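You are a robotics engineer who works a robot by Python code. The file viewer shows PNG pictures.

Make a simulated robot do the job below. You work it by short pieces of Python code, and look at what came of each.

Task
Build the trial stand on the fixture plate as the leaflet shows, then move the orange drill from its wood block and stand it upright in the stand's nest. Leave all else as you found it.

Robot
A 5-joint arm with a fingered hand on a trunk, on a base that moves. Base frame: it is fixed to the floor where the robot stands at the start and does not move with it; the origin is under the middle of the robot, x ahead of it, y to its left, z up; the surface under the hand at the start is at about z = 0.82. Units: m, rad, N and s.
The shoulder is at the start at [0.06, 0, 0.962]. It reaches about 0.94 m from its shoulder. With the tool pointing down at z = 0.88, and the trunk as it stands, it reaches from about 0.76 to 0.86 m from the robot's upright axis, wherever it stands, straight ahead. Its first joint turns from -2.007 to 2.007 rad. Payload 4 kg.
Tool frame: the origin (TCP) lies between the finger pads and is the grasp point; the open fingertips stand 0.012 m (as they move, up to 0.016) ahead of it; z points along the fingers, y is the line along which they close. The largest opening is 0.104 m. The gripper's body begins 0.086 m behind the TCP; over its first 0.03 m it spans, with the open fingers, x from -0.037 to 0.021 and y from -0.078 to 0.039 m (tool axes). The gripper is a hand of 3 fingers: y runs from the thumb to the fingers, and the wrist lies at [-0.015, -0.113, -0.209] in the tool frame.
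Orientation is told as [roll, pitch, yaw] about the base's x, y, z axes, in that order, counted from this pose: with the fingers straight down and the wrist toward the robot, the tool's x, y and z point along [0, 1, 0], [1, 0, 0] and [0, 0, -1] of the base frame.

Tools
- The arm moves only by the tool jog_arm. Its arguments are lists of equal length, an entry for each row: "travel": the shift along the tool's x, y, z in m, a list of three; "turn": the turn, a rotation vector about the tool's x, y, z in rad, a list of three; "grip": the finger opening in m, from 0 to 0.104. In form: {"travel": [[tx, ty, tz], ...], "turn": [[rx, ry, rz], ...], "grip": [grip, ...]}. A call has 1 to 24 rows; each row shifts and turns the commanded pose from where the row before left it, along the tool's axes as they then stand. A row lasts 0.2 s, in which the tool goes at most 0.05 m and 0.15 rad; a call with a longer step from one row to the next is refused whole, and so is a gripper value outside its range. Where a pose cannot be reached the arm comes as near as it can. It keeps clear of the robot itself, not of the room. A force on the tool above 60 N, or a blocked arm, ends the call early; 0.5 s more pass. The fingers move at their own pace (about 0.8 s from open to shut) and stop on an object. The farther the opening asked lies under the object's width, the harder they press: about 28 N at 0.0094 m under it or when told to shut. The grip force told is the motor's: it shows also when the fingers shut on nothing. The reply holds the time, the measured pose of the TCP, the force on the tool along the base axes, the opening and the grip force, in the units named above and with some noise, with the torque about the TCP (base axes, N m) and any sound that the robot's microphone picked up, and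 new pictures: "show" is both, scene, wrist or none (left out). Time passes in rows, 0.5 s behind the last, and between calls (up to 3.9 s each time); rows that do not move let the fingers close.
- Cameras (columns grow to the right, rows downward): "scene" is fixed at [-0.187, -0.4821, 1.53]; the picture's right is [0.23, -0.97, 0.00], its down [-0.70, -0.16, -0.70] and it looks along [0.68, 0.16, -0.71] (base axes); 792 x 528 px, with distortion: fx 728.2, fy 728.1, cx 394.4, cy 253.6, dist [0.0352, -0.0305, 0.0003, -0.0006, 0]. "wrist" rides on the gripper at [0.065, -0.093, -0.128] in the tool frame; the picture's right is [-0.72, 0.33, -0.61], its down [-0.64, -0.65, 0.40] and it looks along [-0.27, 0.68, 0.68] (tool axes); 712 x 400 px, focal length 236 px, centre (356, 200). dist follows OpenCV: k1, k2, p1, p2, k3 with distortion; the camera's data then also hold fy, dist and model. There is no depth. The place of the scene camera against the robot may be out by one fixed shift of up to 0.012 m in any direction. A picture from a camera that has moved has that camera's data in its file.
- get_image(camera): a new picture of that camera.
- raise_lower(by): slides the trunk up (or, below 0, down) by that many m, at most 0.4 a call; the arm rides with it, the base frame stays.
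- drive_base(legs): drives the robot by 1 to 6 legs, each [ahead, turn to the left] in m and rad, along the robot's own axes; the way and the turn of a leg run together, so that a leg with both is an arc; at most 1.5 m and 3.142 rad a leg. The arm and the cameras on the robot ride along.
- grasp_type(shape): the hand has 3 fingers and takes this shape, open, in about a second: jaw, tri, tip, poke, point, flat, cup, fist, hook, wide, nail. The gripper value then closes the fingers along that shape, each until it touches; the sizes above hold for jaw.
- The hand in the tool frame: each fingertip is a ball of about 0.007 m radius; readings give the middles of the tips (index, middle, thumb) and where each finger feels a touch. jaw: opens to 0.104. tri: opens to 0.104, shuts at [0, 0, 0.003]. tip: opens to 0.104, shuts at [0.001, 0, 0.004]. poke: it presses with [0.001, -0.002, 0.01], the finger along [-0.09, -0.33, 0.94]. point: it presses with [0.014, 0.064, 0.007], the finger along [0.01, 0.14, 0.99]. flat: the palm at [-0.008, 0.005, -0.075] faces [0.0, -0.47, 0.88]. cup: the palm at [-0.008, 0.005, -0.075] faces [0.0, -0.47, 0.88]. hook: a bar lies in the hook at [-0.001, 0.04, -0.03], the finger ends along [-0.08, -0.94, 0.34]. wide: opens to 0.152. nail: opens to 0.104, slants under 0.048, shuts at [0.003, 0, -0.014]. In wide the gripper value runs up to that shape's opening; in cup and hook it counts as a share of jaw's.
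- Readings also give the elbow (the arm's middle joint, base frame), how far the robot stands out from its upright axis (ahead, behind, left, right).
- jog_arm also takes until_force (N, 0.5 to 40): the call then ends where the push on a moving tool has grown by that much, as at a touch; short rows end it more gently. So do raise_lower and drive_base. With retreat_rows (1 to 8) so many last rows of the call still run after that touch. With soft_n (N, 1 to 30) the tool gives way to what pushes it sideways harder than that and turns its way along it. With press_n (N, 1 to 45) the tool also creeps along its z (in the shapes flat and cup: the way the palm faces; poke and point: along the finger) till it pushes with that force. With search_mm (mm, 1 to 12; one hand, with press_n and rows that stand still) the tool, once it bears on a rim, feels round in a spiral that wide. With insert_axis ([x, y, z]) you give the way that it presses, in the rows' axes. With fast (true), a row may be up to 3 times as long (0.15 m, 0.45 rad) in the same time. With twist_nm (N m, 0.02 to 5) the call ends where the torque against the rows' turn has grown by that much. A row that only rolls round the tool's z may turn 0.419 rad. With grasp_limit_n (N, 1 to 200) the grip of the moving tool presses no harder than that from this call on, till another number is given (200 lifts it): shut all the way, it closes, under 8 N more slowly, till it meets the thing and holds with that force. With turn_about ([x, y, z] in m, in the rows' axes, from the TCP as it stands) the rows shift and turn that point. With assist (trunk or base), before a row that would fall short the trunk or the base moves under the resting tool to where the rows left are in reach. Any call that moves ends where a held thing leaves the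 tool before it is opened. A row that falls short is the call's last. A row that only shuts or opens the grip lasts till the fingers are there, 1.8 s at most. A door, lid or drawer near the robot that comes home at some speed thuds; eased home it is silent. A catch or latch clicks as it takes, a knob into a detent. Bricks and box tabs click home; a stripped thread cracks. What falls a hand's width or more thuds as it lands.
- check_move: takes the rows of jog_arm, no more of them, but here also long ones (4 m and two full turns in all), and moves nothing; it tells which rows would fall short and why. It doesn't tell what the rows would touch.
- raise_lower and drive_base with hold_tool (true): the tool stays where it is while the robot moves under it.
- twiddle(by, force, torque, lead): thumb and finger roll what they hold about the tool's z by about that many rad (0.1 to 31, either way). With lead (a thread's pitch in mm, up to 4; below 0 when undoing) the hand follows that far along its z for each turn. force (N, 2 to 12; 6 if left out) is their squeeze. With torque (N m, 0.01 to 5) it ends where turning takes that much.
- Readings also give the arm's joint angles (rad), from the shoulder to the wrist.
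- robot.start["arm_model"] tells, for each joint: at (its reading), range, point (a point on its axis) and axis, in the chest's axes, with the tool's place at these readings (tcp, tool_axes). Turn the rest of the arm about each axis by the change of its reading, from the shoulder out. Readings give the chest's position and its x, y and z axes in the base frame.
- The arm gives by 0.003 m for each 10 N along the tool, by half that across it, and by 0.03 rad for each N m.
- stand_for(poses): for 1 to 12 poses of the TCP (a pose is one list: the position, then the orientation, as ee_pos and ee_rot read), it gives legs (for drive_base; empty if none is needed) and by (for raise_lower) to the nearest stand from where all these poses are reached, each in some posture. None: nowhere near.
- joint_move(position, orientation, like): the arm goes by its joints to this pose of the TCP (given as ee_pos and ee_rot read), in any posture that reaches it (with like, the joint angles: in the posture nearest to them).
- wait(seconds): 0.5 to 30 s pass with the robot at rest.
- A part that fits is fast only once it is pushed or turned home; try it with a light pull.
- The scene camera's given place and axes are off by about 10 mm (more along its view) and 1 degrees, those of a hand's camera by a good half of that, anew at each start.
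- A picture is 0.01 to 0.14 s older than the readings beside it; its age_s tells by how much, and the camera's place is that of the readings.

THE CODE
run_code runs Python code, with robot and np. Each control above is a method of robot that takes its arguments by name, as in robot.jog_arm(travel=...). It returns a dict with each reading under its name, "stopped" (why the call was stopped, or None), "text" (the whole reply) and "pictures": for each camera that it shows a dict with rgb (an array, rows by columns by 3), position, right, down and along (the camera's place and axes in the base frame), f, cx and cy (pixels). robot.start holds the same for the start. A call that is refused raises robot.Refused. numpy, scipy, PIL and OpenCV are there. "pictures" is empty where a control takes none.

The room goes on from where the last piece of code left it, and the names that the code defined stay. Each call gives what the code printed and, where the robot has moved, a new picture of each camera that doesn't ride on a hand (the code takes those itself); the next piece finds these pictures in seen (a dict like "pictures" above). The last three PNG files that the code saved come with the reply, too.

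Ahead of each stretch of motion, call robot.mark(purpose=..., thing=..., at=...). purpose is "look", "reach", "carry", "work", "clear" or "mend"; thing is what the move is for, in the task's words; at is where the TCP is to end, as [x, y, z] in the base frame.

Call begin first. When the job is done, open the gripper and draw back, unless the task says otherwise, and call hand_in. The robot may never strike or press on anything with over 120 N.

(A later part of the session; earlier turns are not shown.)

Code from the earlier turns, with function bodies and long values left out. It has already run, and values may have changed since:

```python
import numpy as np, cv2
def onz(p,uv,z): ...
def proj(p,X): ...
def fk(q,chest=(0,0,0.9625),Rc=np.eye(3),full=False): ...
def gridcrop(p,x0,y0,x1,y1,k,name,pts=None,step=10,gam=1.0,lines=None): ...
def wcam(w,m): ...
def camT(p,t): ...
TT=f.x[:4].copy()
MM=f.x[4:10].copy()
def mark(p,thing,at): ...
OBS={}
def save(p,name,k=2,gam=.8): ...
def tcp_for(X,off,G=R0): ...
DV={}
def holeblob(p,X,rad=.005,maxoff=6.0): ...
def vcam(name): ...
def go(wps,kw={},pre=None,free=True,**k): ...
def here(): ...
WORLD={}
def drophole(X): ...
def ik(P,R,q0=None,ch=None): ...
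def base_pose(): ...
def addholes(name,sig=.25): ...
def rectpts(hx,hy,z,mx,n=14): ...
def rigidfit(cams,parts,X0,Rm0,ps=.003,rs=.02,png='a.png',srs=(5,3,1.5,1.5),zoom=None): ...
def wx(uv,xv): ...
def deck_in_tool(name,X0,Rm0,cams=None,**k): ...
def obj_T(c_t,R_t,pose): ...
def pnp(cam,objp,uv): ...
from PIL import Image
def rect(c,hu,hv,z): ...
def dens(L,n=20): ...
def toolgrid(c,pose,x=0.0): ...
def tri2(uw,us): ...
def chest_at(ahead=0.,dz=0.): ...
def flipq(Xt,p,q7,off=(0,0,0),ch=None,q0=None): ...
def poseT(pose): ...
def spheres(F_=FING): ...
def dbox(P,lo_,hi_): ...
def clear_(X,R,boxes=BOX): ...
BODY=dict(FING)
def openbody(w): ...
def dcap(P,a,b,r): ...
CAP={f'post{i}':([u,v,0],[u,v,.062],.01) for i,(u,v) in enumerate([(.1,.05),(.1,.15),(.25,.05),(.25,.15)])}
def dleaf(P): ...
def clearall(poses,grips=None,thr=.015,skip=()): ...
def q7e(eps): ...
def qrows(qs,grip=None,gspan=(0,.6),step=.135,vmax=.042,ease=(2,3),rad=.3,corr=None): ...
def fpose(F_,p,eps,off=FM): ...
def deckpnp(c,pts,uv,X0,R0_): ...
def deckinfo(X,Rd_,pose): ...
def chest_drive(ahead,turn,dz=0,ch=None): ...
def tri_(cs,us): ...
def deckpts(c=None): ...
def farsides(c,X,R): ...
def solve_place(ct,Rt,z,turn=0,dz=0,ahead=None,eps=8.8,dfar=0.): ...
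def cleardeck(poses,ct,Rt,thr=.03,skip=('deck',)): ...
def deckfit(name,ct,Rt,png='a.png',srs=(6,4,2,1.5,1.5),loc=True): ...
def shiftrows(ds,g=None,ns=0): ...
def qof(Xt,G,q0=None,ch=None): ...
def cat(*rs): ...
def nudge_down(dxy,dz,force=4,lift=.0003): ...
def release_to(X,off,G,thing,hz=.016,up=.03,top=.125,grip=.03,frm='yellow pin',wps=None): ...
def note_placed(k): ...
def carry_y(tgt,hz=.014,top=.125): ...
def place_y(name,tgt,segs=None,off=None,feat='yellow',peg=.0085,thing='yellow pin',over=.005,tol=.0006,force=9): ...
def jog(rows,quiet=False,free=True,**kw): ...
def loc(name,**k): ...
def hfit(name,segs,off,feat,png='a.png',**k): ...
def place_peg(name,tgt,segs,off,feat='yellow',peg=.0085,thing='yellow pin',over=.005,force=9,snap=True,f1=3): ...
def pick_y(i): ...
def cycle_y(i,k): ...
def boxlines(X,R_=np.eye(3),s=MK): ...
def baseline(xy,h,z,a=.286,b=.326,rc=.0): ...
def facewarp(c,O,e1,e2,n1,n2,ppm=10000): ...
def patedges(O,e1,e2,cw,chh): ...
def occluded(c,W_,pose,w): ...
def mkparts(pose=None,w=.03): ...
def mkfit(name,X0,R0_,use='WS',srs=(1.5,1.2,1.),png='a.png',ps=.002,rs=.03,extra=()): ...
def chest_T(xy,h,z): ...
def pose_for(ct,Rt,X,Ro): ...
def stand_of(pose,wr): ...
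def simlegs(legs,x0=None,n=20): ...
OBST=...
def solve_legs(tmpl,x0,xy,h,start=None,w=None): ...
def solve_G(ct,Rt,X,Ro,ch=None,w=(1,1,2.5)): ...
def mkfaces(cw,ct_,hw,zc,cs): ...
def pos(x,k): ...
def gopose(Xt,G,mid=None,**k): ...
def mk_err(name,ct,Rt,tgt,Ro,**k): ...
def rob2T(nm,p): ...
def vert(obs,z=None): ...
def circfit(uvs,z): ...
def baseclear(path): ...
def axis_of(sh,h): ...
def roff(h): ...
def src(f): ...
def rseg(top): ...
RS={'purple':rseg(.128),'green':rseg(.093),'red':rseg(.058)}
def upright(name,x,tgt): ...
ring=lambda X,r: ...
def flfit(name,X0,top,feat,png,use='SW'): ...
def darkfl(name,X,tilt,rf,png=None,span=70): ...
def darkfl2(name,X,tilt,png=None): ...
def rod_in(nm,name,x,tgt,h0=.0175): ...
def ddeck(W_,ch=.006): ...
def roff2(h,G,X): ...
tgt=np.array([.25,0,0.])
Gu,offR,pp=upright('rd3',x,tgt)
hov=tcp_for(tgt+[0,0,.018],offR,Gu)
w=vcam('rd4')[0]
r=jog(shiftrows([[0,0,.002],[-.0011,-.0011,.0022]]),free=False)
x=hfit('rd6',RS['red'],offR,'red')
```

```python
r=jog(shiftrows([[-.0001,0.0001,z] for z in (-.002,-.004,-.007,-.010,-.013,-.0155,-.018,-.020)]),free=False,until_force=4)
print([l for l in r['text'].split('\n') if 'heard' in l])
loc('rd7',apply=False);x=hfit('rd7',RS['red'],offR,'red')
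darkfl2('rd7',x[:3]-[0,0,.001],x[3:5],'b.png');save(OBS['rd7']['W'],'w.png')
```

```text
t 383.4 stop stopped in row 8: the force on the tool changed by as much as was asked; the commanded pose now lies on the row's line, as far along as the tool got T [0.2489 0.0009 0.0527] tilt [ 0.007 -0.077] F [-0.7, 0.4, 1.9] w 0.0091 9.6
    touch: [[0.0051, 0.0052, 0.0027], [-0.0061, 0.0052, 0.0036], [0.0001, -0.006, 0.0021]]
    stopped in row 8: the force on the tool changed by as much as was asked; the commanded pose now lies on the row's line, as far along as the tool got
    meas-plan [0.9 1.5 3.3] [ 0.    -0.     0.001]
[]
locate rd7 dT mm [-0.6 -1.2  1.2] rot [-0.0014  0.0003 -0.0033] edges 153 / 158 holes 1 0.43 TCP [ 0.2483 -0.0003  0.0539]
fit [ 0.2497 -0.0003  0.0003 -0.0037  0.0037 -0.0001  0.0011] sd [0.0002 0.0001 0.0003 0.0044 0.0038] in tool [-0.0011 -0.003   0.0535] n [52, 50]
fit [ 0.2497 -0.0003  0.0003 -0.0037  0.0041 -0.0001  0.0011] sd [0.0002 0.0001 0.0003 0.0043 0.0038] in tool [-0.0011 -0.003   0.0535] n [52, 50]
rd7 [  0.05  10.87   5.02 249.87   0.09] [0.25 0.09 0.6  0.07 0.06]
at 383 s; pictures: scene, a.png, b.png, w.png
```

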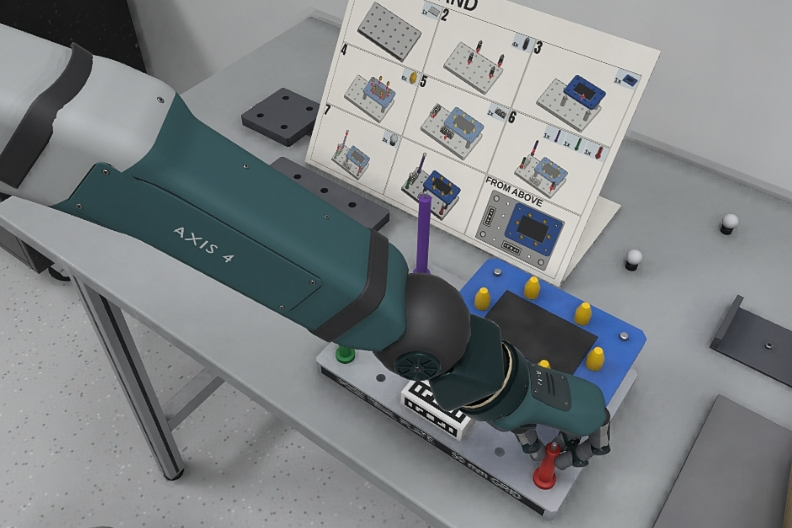

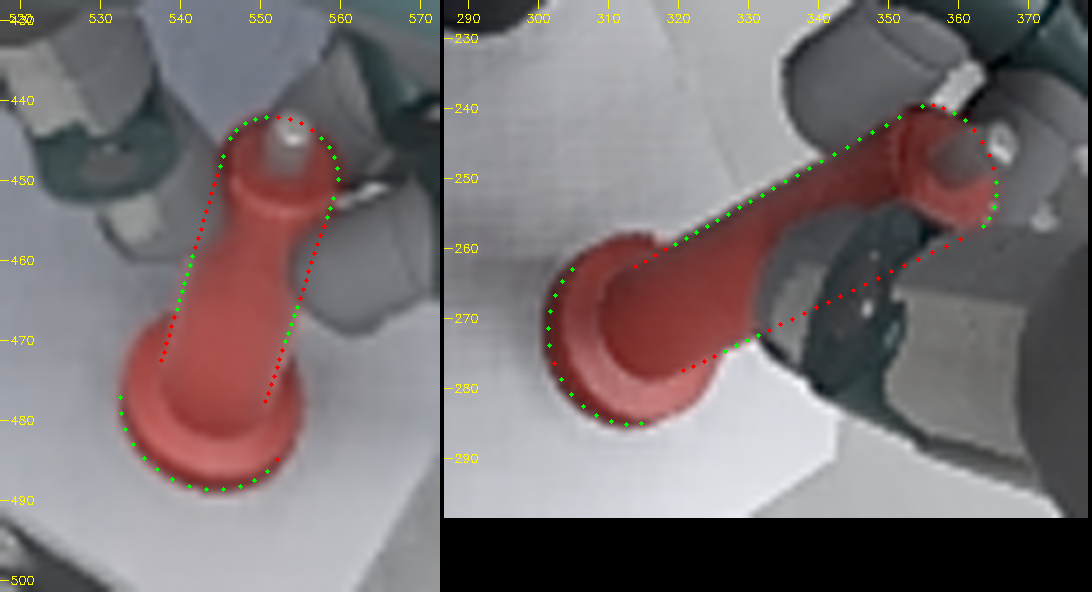

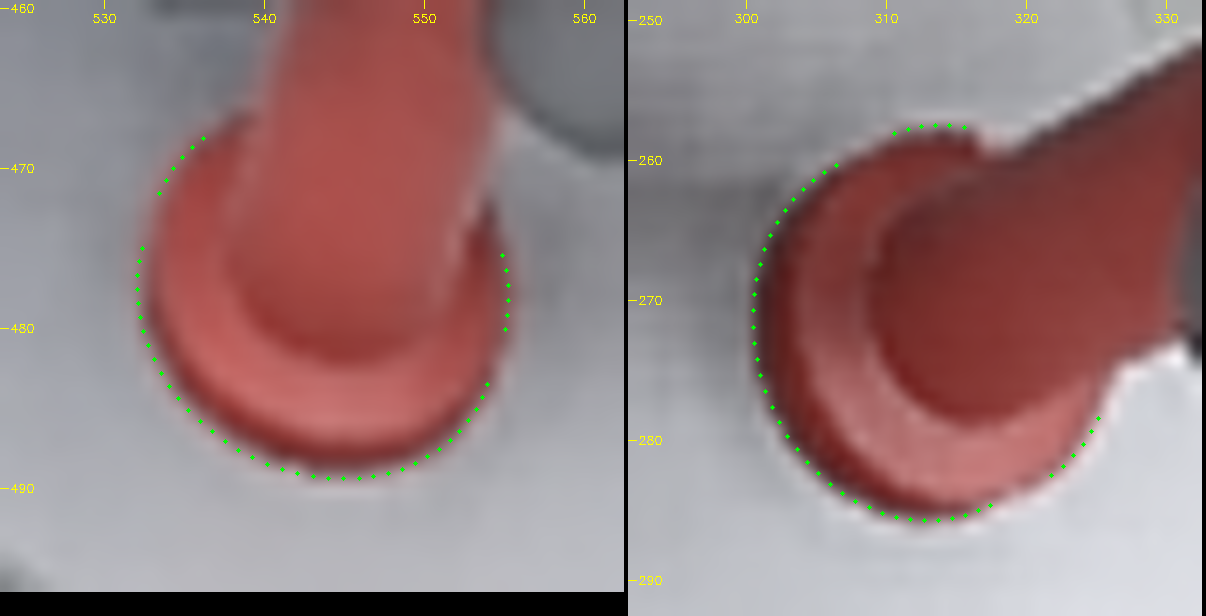

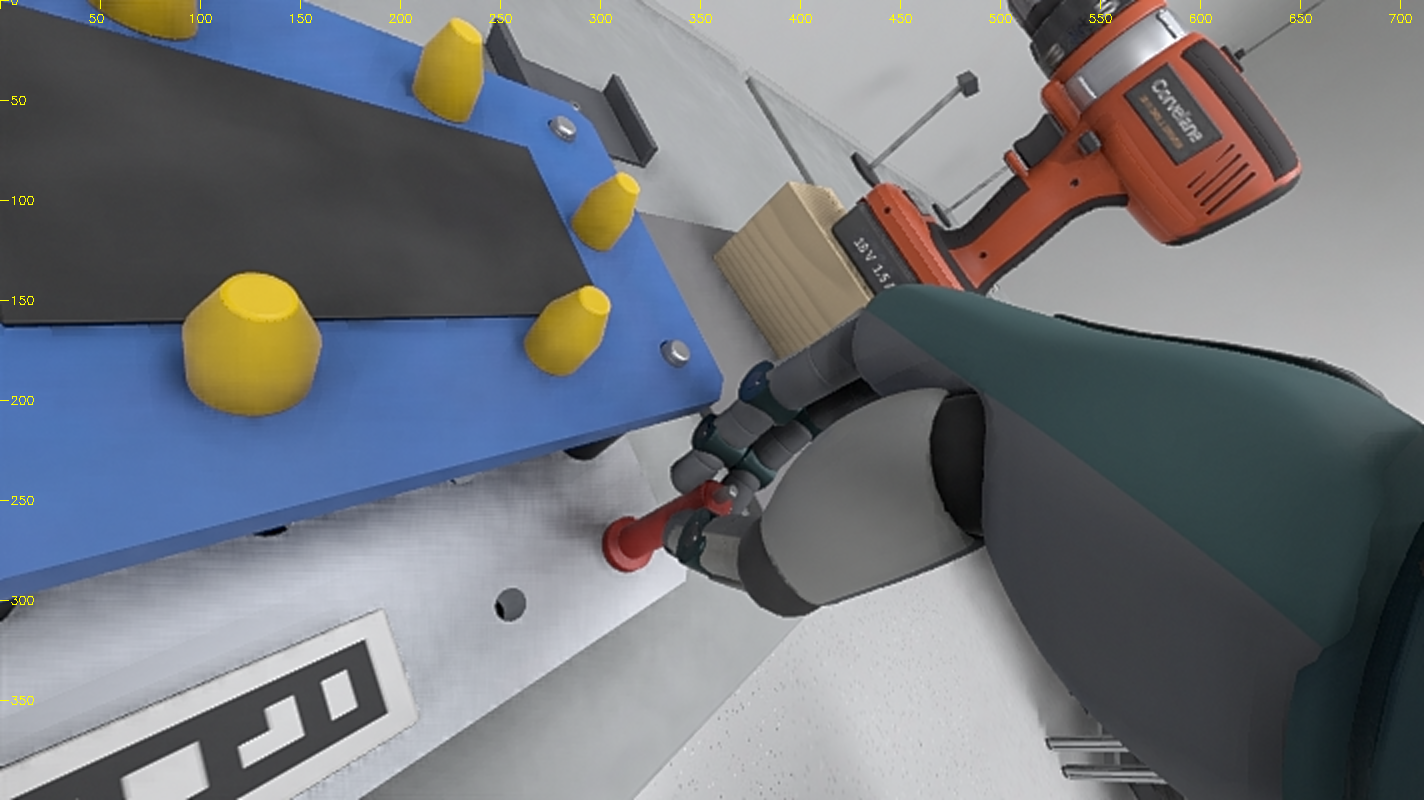

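```python
CAP['red']=([.25,0,0],[.25,0,.061],.0068);drophole([.25,0,0])
WORLD['red']=(np.array([.2498,-.0002,.0003]),[(0.0066,.006,.0591,False,True)],'red')
print(list(OBS.keys()))
w=vcam('a0b')[0] if 'a0b' in DV else camT(wcam(OBS['a0b']['W'],MM),TT)
print(w['position'])
u=proj(w,np.array([[-.13,.537,0.0]]))[0];print(u)
Image.fromarray(gridcrop(w,0,0,712,400,2,None,step=50)).save('a.png')
Image.fromarray(gridcrop(w,int(u[0])-60,max(0,int(u[1])-45),int(u[0])+60,int(u[1])+45,9,None,step=10)).save('b.png')
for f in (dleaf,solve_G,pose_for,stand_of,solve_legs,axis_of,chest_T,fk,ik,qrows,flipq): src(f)
print(BODY)
```

```text
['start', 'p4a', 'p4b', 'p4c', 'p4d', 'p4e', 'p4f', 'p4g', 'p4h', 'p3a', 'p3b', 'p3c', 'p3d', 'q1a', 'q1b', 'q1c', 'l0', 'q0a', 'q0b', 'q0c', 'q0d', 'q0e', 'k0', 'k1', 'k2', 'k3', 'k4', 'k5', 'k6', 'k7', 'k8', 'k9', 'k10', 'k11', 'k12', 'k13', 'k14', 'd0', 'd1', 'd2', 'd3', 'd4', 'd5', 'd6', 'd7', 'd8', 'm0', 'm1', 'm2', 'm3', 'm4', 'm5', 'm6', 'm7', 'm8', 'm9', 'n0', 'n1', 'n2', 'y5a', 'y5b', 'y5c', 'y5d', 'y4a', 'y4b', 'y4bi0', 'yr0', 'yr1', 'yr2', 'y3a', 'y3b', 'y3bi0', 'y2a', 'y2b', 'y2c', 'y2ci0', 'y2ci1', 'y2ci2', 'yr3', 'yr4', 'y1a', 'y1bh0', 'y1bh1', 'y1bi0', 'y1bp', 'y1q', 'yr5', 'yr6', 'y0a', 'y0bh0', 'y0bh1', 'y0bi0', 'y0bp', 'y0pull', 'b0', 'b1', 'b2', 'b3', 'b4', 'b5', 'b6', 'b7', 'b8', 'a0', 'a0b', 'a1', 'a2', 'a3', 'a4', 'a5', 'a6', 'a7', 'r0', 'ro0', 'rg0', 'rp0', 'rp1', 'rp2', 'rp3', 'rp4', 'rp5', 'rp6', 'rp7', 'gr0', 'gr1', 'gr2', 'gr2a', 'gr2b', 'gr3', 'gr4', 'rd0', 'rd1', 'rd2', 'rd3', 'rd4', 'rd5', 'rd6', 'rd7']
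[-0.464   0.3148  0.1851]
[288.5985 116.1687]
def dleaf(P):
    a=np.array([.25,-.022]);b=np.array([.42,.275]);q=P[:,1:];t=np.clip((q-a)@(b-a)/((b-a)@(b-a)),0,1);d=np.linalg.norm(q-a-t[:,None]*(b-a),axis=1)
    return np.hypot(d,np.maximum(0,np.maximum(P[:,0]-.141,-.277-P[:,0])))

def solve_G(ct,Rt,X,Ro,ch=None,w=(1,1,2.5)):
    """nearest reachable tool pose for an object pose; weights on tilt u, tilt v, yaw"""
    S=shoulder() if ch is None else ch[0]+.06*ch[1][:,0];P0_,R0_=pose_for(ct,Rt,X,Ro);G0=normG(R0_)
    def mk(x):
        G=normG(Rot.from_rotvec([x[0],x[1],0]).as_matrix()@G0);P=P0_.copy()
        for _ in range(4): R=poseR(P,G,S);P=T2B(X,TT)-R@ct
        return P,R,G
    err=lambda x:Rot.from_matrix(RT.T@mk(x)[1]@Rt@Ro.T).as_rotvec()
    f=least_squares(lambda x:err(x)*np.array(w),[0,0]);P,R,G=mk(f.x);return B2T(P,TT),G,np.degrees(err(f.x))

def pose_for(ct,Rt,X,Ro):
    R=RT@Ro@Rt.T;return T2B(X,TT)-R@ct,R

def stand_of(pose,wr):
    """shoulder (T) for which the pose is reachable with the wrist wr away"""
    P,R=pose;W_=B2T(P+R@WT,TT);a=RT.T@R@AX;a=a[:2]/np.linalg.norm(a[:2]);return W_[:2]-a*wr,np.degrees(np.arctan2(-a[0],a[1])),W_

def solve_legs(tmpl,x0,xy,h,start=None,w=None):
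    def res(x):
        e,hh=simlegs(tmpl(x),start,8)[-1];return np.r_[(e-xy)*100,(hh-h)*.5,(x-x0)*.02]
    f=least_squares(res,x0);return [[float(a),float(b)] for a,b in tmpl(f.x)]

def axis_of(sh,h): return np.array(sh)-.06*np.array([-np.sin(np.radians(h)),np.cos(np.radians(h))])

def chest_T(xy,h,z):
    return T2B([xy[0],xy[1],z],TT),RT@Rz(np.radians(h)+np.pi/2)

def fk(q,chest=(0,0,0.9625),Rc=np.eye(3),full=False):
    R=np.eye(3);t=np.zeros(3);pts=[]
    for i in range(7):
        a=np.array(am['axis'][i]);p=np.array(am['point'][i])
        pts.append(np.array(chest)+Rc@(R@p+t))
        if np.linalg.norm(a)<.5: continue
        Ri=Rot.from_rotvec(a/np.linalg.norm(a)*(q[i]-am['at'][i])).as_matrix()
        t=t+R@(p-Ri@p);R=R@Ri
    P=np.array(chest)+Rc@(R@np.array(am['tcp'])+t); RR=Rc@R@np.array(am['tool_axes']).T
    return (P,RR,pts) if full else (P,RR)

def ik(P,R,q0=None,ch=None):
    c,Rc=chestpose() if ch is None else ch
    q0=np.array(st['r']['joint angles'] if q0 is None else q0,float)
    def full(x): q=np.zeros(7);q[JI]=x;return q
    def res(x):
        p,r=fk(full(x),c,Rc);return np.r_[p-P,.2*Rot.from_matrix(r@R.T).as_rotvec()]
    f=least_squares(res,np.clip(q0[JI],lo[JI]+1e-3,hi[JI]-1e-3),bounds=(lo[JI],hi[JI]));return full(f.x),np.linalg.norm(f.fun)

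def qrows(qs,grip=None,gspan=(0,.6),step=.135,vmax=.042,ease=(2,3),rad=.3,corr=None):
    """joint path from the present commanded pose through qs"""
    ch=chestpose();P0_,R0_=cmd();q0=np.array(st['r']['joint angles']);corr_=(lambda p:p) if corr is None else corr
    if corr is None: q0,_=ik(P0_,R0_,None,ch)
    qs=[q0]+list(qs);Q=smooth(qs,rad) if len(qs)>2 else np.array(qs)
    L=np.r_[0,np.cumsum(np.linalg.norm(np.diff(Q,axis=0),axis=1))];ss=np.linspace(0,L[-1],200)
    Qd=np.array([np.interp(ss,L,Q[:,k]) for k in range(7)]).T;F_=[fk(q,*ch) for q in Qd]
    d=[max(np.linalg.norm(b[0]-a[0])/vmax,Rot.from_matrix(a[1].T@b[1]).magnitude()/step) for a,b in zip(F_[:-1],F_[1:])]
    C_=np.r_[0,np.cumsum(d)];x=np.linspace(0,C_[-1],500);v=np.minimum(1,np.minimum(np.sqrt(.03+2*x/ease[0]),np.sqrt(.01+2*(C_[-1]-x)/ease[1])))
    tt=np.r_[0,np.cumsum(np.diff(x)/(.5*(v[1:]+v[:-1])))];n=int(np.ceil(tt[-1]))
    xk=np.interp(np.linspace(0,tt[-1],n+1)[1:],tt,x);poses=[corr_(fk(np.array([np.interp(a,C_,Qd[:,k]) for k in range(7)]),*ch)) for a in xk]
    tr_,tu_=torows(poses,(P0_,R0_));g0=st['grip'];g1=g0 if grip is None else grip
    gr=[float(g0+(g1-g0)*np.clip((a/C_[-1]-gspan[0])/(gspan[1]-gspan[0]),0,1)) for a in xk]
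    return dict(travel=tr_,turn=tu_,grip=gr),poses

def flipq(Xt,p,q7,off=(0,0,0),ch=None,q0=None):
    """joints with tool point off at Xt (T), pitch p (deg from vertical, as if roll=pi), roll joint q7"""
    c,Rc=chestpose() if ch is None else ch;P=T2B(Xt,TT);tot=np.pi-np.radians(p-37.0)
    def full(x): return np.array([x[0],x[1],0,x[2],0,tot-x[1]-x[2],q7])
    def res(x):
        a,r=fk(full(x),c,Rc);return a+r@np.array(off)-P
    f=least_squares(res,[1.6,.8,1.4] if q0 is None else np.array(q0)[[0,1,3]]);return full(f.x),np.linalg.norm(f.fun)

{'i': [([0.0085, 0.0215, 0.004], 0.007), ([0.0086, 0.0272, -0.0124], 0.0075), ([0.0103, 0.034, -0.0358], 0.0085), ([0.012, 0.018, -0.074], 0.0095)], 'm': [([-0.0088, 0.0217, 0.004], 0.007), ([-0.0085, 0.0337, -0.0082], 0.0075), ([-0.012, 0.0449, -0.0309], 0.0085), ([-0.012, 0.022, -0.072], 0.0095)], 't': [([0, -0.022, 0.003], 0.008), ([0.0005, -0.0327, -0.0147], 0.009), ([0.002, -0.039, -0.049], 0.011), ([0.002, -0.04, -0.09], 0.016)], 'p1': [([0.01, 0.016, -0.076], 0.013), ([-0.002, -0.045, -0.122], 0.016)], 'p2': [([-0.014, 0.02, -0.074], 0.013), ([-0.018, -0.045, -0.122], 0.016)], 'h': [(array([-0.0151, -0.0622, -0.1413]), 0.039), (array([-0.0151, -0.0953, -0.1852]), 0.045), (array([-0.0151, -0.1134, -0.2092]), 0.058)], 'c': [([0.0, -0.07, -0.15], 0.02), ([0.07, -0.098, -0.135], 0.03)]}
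at 383 s; pictures: a.png, b.png
```

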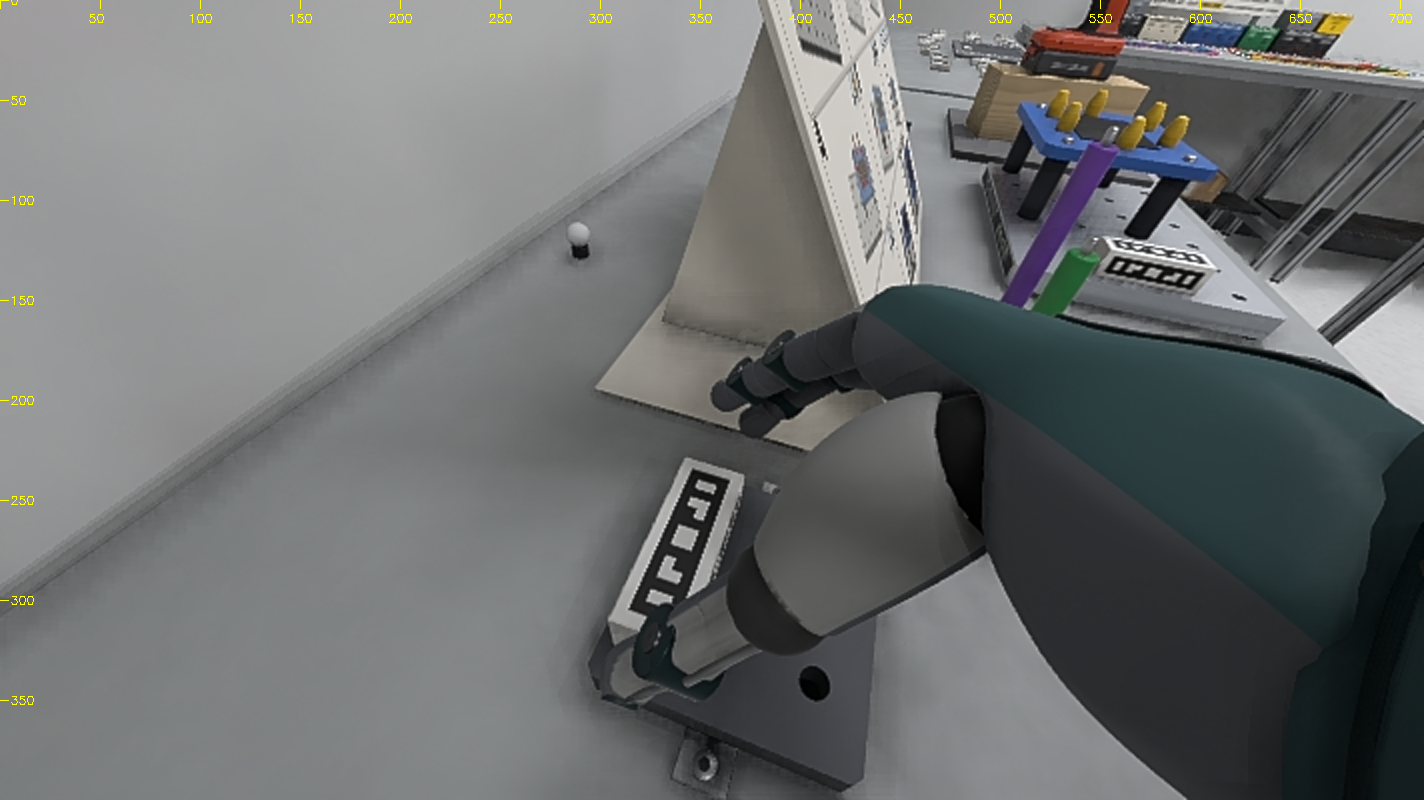

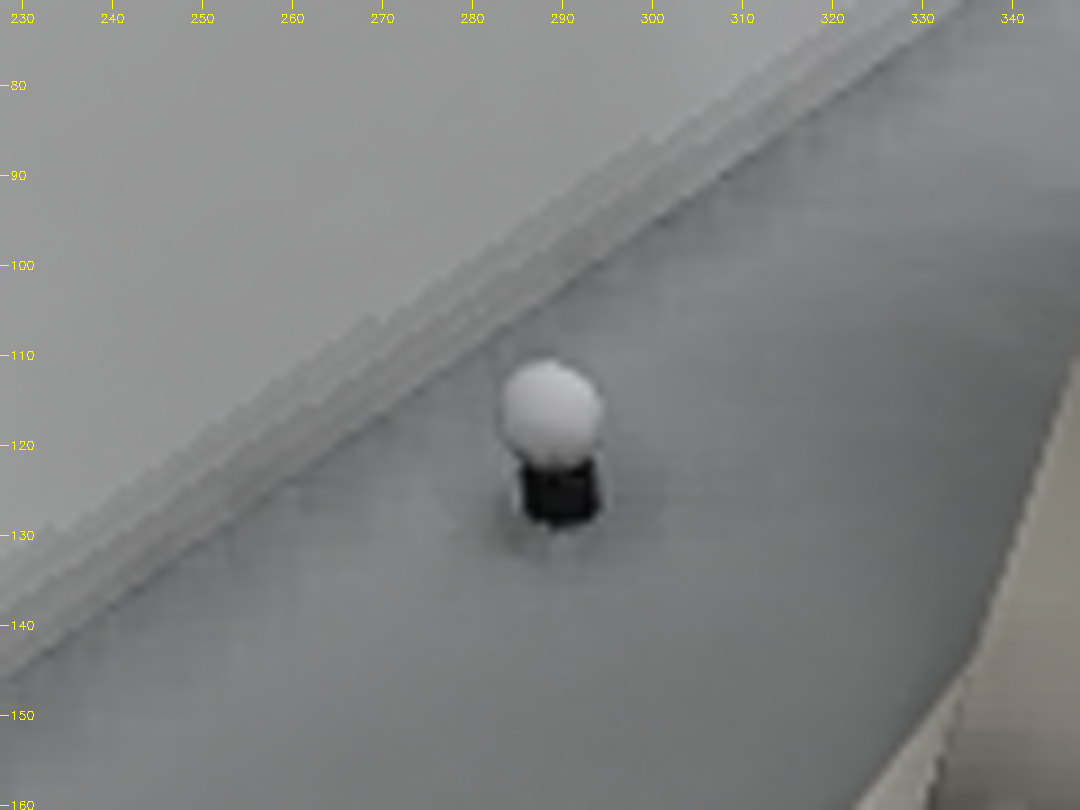

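```python
def wc(n): return vcam(n)[0] if n in DV else camT(wcam(OBS[n]['W'],MM),TT)
ims=[]
for n in ['b0','b1','b2','b3','b4','b5','b6','b7','b8','a0','a1','a2']:
    im=np.clip(OBS[n]['W']['rgb'],0,255).astype(np.uint8).copy();im=(255*(im/255.)**.8).astype(np.uint8)
    cv2.putText(im,n+' '+str(np.round(wc(n)['position'],2)),(5,390),0,.6,(255,255,0),2);ims.append(im)
Image.fromarray(np.vstack([np.hstack(ims[i:i+2]) for i in (0,2,4)])).save('a.png')
Image.fromarray(np.vstack([np.hstack(ims[i:i+2]) for i in (6,8,10)])).save('b.png')
print({k:(v.min(0),v.max(0)) for k,v in OBST.items()})
```

```text
{'leg': (array([-0.541, -0.034]), array([-0.5,  0.3])), 'cab': (array([-1.5 ,  0.11]), array([-1.14,  0.3 ])), 'bin': (array([-1.0318,  0.2523]), array([-0.777 ,  0.5077])), 'leg2': (array([ 0.75 , -0.034]), array([ 0.87 , -0.034]))}
at 383 s; pictures: a.png, b.png
```

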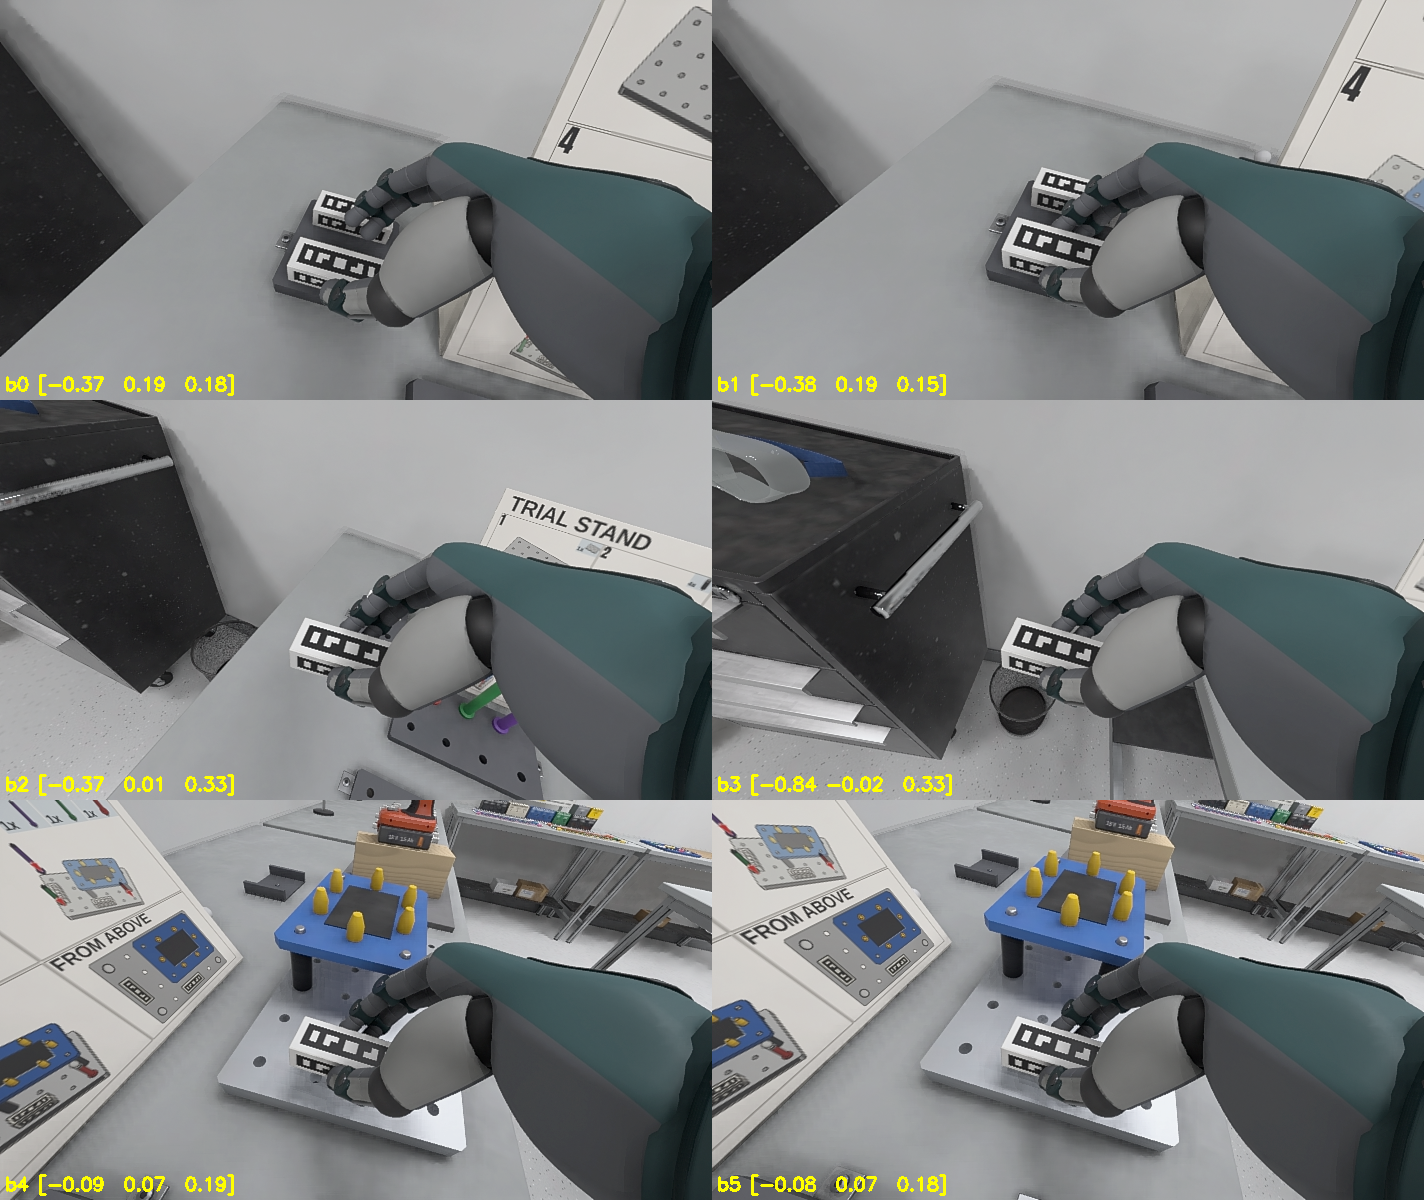

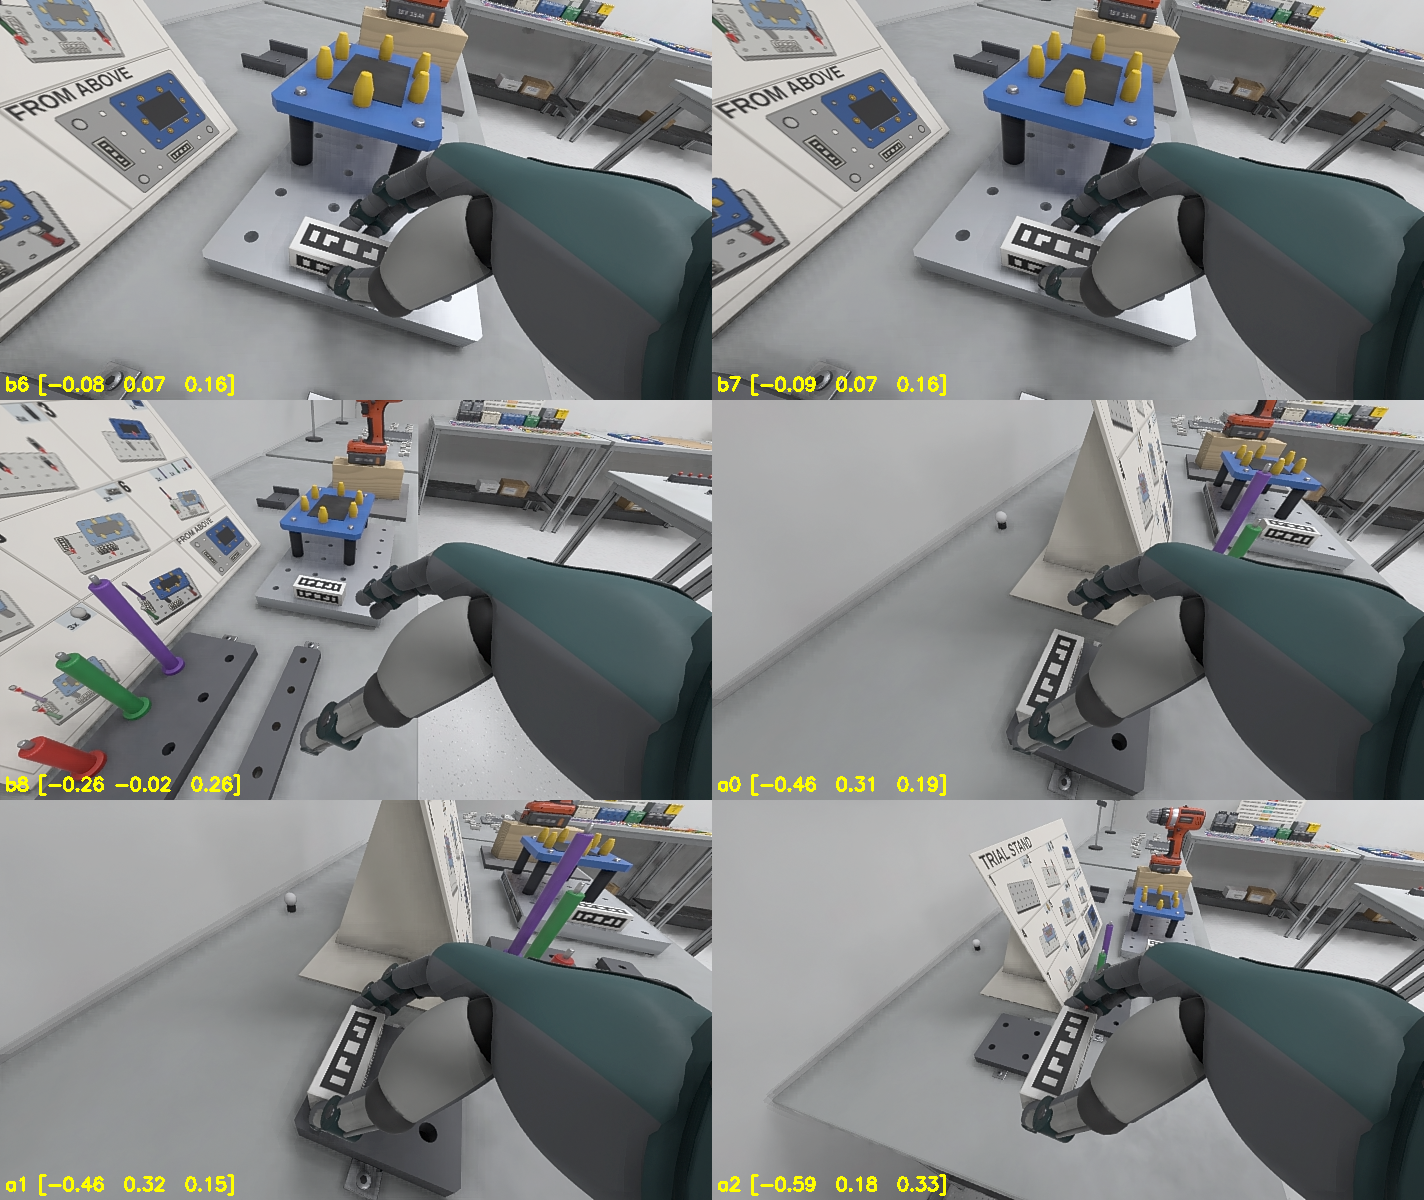

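```python
X3=np.array([-.13,.537,0.0]);ims=[]
for n in ['b1','a0','a0b','a1','a2']:
    w=wc(n);u=proj(w,X3[None])[0];print(n,u);ims.append(gridcrop(w,int(u[0])-14,int(u[1])-14,int(u[0])+14,int(u[1])+20,10,None,step=5,pts=None))
Image.fromarray(np.hstack(ims)).save('a.png')
w=wc('b3');Image.fromarray(gridcrop(w,240,200,360,350,7,None,step=10,gam=.6)).save('b.png')
w=wc('a2');Image.fromarray(gridcrop(w,30,250,130,340,9,None,step=10,gam=1.2)).save('c.png')
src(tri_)
```

```text
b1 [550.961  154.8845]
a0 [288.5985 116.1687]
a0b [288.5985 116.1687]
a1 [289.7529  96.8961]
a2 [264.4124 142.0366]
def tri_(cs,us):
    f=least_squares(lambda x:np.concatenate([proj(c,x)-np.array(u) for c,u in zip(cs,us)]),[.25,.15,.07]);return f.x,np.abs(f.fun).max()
at 383 s; pictures: a.png, b.png, c.png
```

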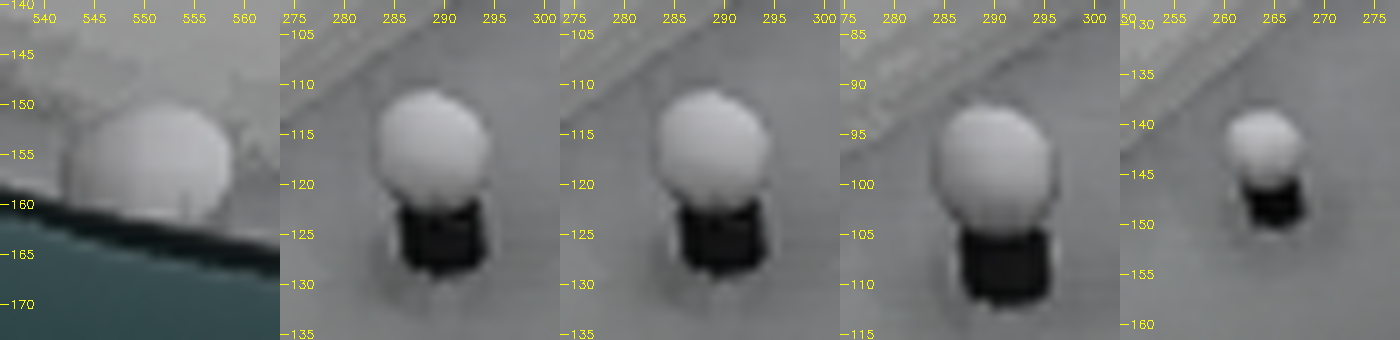

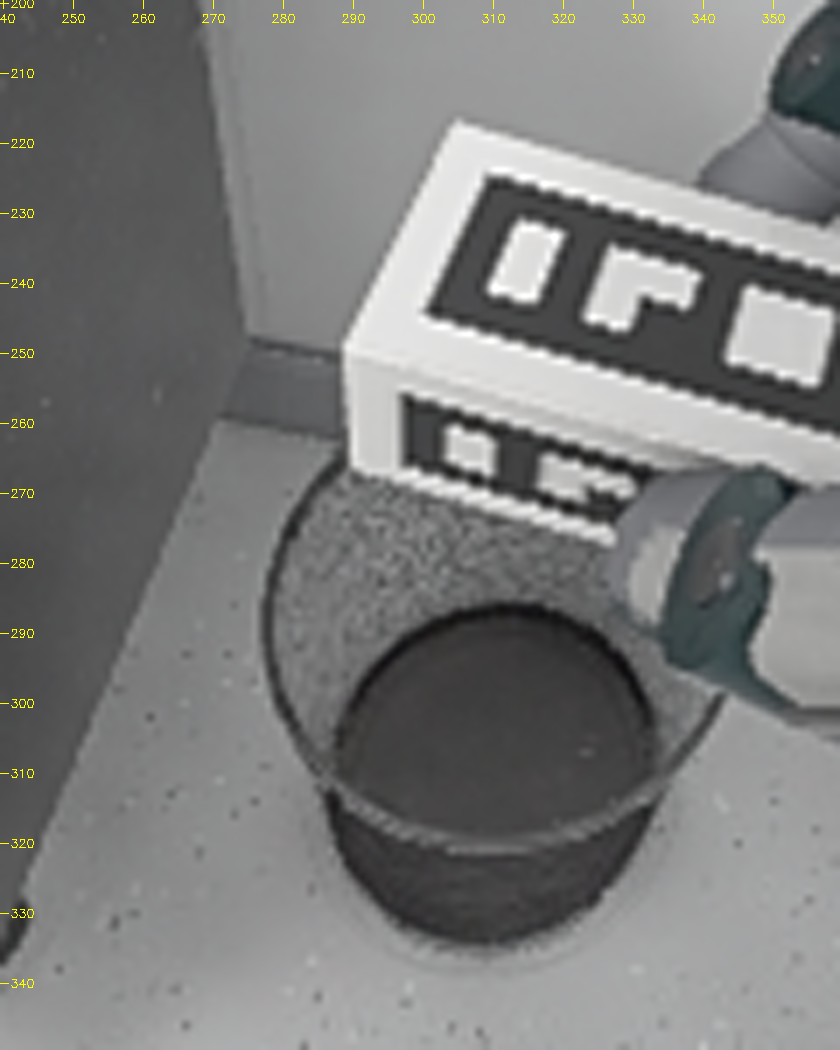

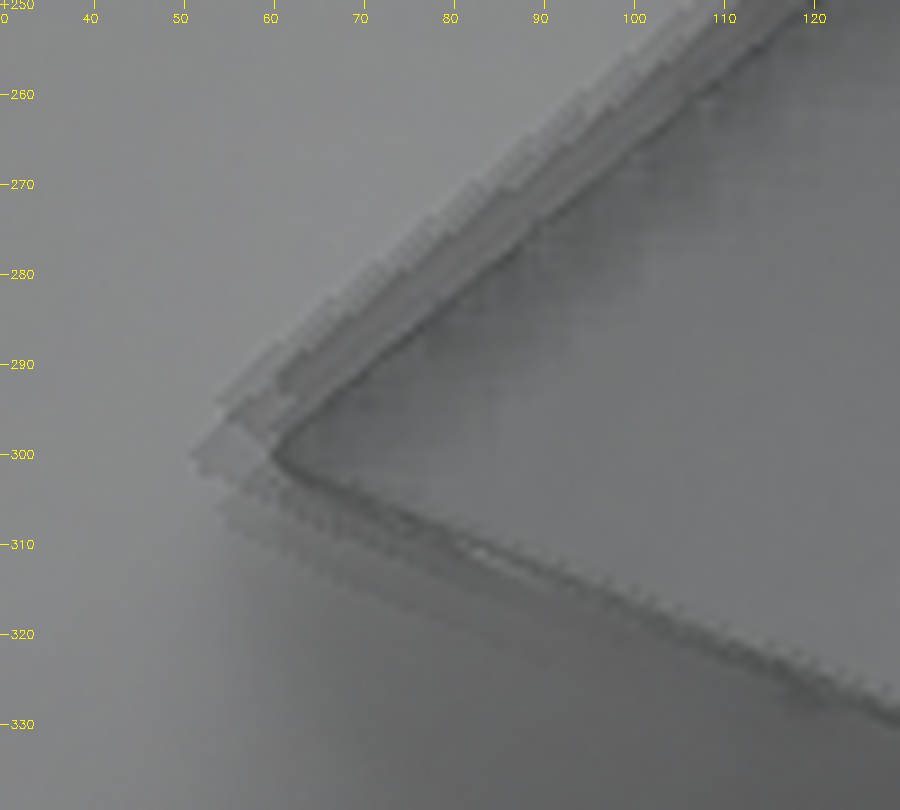

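```python
print(tri_([wc(n) for n in ('b1','a0b','a1','a2')],[(550.3,156.3),(288.7,116.5),(289.9,98.4),(263.9,142.3)]))
for n,u in (('a0b',(288.7,116.5)),('a1',(289.9,98.4)),('a2',(263.9,142.3))): print(onz(wc(n),np.array(u),0.0))
w=wc('b3')
print('floor-wall',onz(w,np.array([[271,259.5],[287,262]]),-.8434))
print('bin bottom',onz(w,np.array([[310,334.5],[287,307],[333.5,307],[312,285.5]]),-.8434))
for z in (-.6,-.55,-.5): print(z,onz(w,np.array([[310,321],[277.5,288],[343,298],[288,265]]),z))
print('table corner',onz(wc('a2'),np.array([[60,300],[118,251]]),-.022))
```

```text
(array([-0.1277,  0.5389, -0.0029]), np.float64(0.5519311750094005))
[-0.131   0.5363  0.    ]
[-0.1352  0.5337  0.    ]
[-0.1316  0.5376  0.    ]
floor-wall [[-1.1703  0.5919 -0.8434]
 [-1.0861  0.5947 -0.8434]]
bin bottom [[-0.883   0.2779 -0.8434]
 [-1.0154  0.3732 -0.8434]
 [-0.8021  0.4104 -0.8434]
 [-0.9273  0.4946 -0.8434]]
-0.6 [[-0.8856  0.2596 -0.6   ]
 [-1.0366  0.3547 -0.6   ]
 [-0.78    0.3621 -0.6   ]
 [-1.0277  0.4558 -0.6   ]]
-0.55 [[-0.8834  0.2448 -0.55  ]
 [-1.0263  0.3348 -0.55  ]
 [-0.7835  0.3418 -0.55  ]
 [-1.0178  0.4305 -0.55  ]]
-0.5 [[-0.8811  0.23   -0.5   ]
 [-1.0159  0.3149 -0.5   ]
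 [-0.7869  0.3215 -0.5   ]
 [-1.008   0.4052 -0.5   ]]
table corner [[-0.5634  0.592  -0.022 ]
 [-0.4804  0.5941 -0.022 ]]
at 383 s; pictures: none, as the robot has not moved
```

```python
X3=np.array([-.128,.539,-.001])
def bclear(xy,h):
    return min(baseclear([(np.array(xy),h)]).values())
best=[]
for h in range(-180,180,10):
    bb=None
    for u in np.arange(-1.0,-.74,.01):
        for v in np.arange(-.25,.05,.01):
            if bclear((u,v),h)>=.018:
                sh=np.array([u,v])+.06*np.array([-np.sin(np.radians(h)),np.cos(np.radians(h))])
                d=X3[:2]-sh;al=np.degrees(np.arctan2(-d[0],d[1]));j1=(h-al+180)%360-180
                if abs(j1)>110: continue
                # lateral miss of leaflet's left edge
                e=np.array([-.277,.35])-sh;miss=(e[0]*d[1]-e[1]*d[0])/np.linalg.norm(d)
                sc=miss-max(0,np.linalg.norm(d)-.885)*2
                if bb is None or sc>bb[0]: bb=(sc,h,round(u,2),round(v,2),sh.round(3),round(np.linalg.norm(d),3),round(al,1),round(miss,4))
    if bb: print(bb[1:])
```

```text
(-150, np.float64(-0.89), np.float64(-0.06), array([-0.86 , -0.112]), np.float64(0.98), np.float64(-48.4), np.float64(0.0422))
(-140, np.float64(-0.85), np.float64(-0.05), array([-0.811, -0.096]), np.float64(0.933), np.float64(-47.1), np.float64(0.037))
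(-130, np.float64(-0.85), np.float64(-0.05), array([-0.804, -0.089]), np.float64(0.922), np.float64(-47.1), np.float64(0.0371))
(-120, np.float64(-0.85), np.float64(-0.05), array([-0.798, -0.08 ]), np.float64(0.912), np.float64(-47.3), np.float64(0.0377))
(-110, np.float64(-0.85), np.float64(-0.09), array([-0.794, -0.111]), np.float64(0.93), np.float64(-45.7), np.float64(0.0312))
(-100, np.float64(-0.85), np.float64(-0.1), array([-0.791, -0.11 ]), np.float64(0.928), np.float64(-45.6), np.float64(0.0307))
(-90, np.float64(-0.84), np.float64(-0.1), array([-0.78, -0.1 ]), np.float64(0.913), np.float64(-45.6), np.float64(0.0307))
(-80, np.float64(-0.85), np.float64(-0.09), array([-0.791, -0.08 ]), np.float64(0.907), np.float64(-47.0), np.float64(0.0365))
(-70, np.float64(-0.84), np.float64(-0.1), array([-0.784, -0.079]), np.float64(0.901), np.float64(-46.7), np.float64(0.0352))
(-60, np.float64(-0.84), np.float64(-0.1), array([-0.788, -0.07 ]), np.float64(0.898), np.float64(-47.3), np.float64(0.0379))
(-50, np.float64(-0.85), np.float64(-0.08), array([-0.804, -0.041]), np.float64(0.891), np.float64(-49.4), np.float64(0.0463))
(-40, np.float64(-0.85), np.float64(-0.06), array([-0.811, -0.014]), np.float64(0.879), np.float64(-51.0), np.float64(0.0532))
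(-30, np.float64(-0.85), np.float64(-0.06), array([-0.82 , -0.008]), np.float64(0.882), np.float64(-51.7), np.float64(0.0559))
(-20, np.float64(-0.85), np.float64(-0.08), array([-0.829, -0.024]), np.float64(0.899), np.float64(-51.3), np.float64(0.0542))
(-10, np.float64(-0.85), np.float64(-0.1), array([-0.84 , -0.041]), np.float64(0.918), np.float64(-50.8), np.float64(0.0524))
(0, np.float64(-0.89), np.float64(-0.06), array([-0.89,  0.  ]), np.float64(0.933), np.float64(-54.7), np.float64(0.0683))
(10, np.float64(-0.89), np.float64(-0.06), array([-0.9  , -0.001]), np.float64(0.942), np.float64(-55.0), np.float64(0.0695))
(20, np.float64(-0.9), np.float64(-0.06), array([-0.921, -0.004]), np.float64(0.96), np.float64(-55.6), np.float64(0.0718))
(30, np.float64(-0.89), np.float64(-0.06), array([-0.92 , -0.008]), np.float64(0.963), np.float64(-55.4), np.float64(0.0708))
(40, np.float64(-0.85), np.float64(-0.05), array([-0.889, -0.004]), np.float64(0.935), np.float64(-54.5), np.float64(0.0672))
(50, np.float64(-0.85), np.float64(-0.05), array([-0.896, -0.011]), np.float64(0.945), np.float64(-54.4), np.float64(0.0668))
(60, np.float64(-0.83), np.float64(-0.14), array([-0.882, -0.11 ]), np.float64(0.995), np.float64(-49.3), np.float64(0.046))
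at 383 s; pictures: none, as the robot has not moved
```

```python
Image.fromarray(gridcrop(wc('a2'),240,20,420,230,5,None,step=20)).save('a.png')
Image.fromarray(gridcrop(wc('b2'),460,60,712,200,5,None,step=20)).save('b.png')
Image.fromarray(gridcrop(wc('a0b'),280,0,470,240,5,None,step=20)).save('c.png')
```

```text
at 383 s; pictures: a.png, b.png, c.png
```

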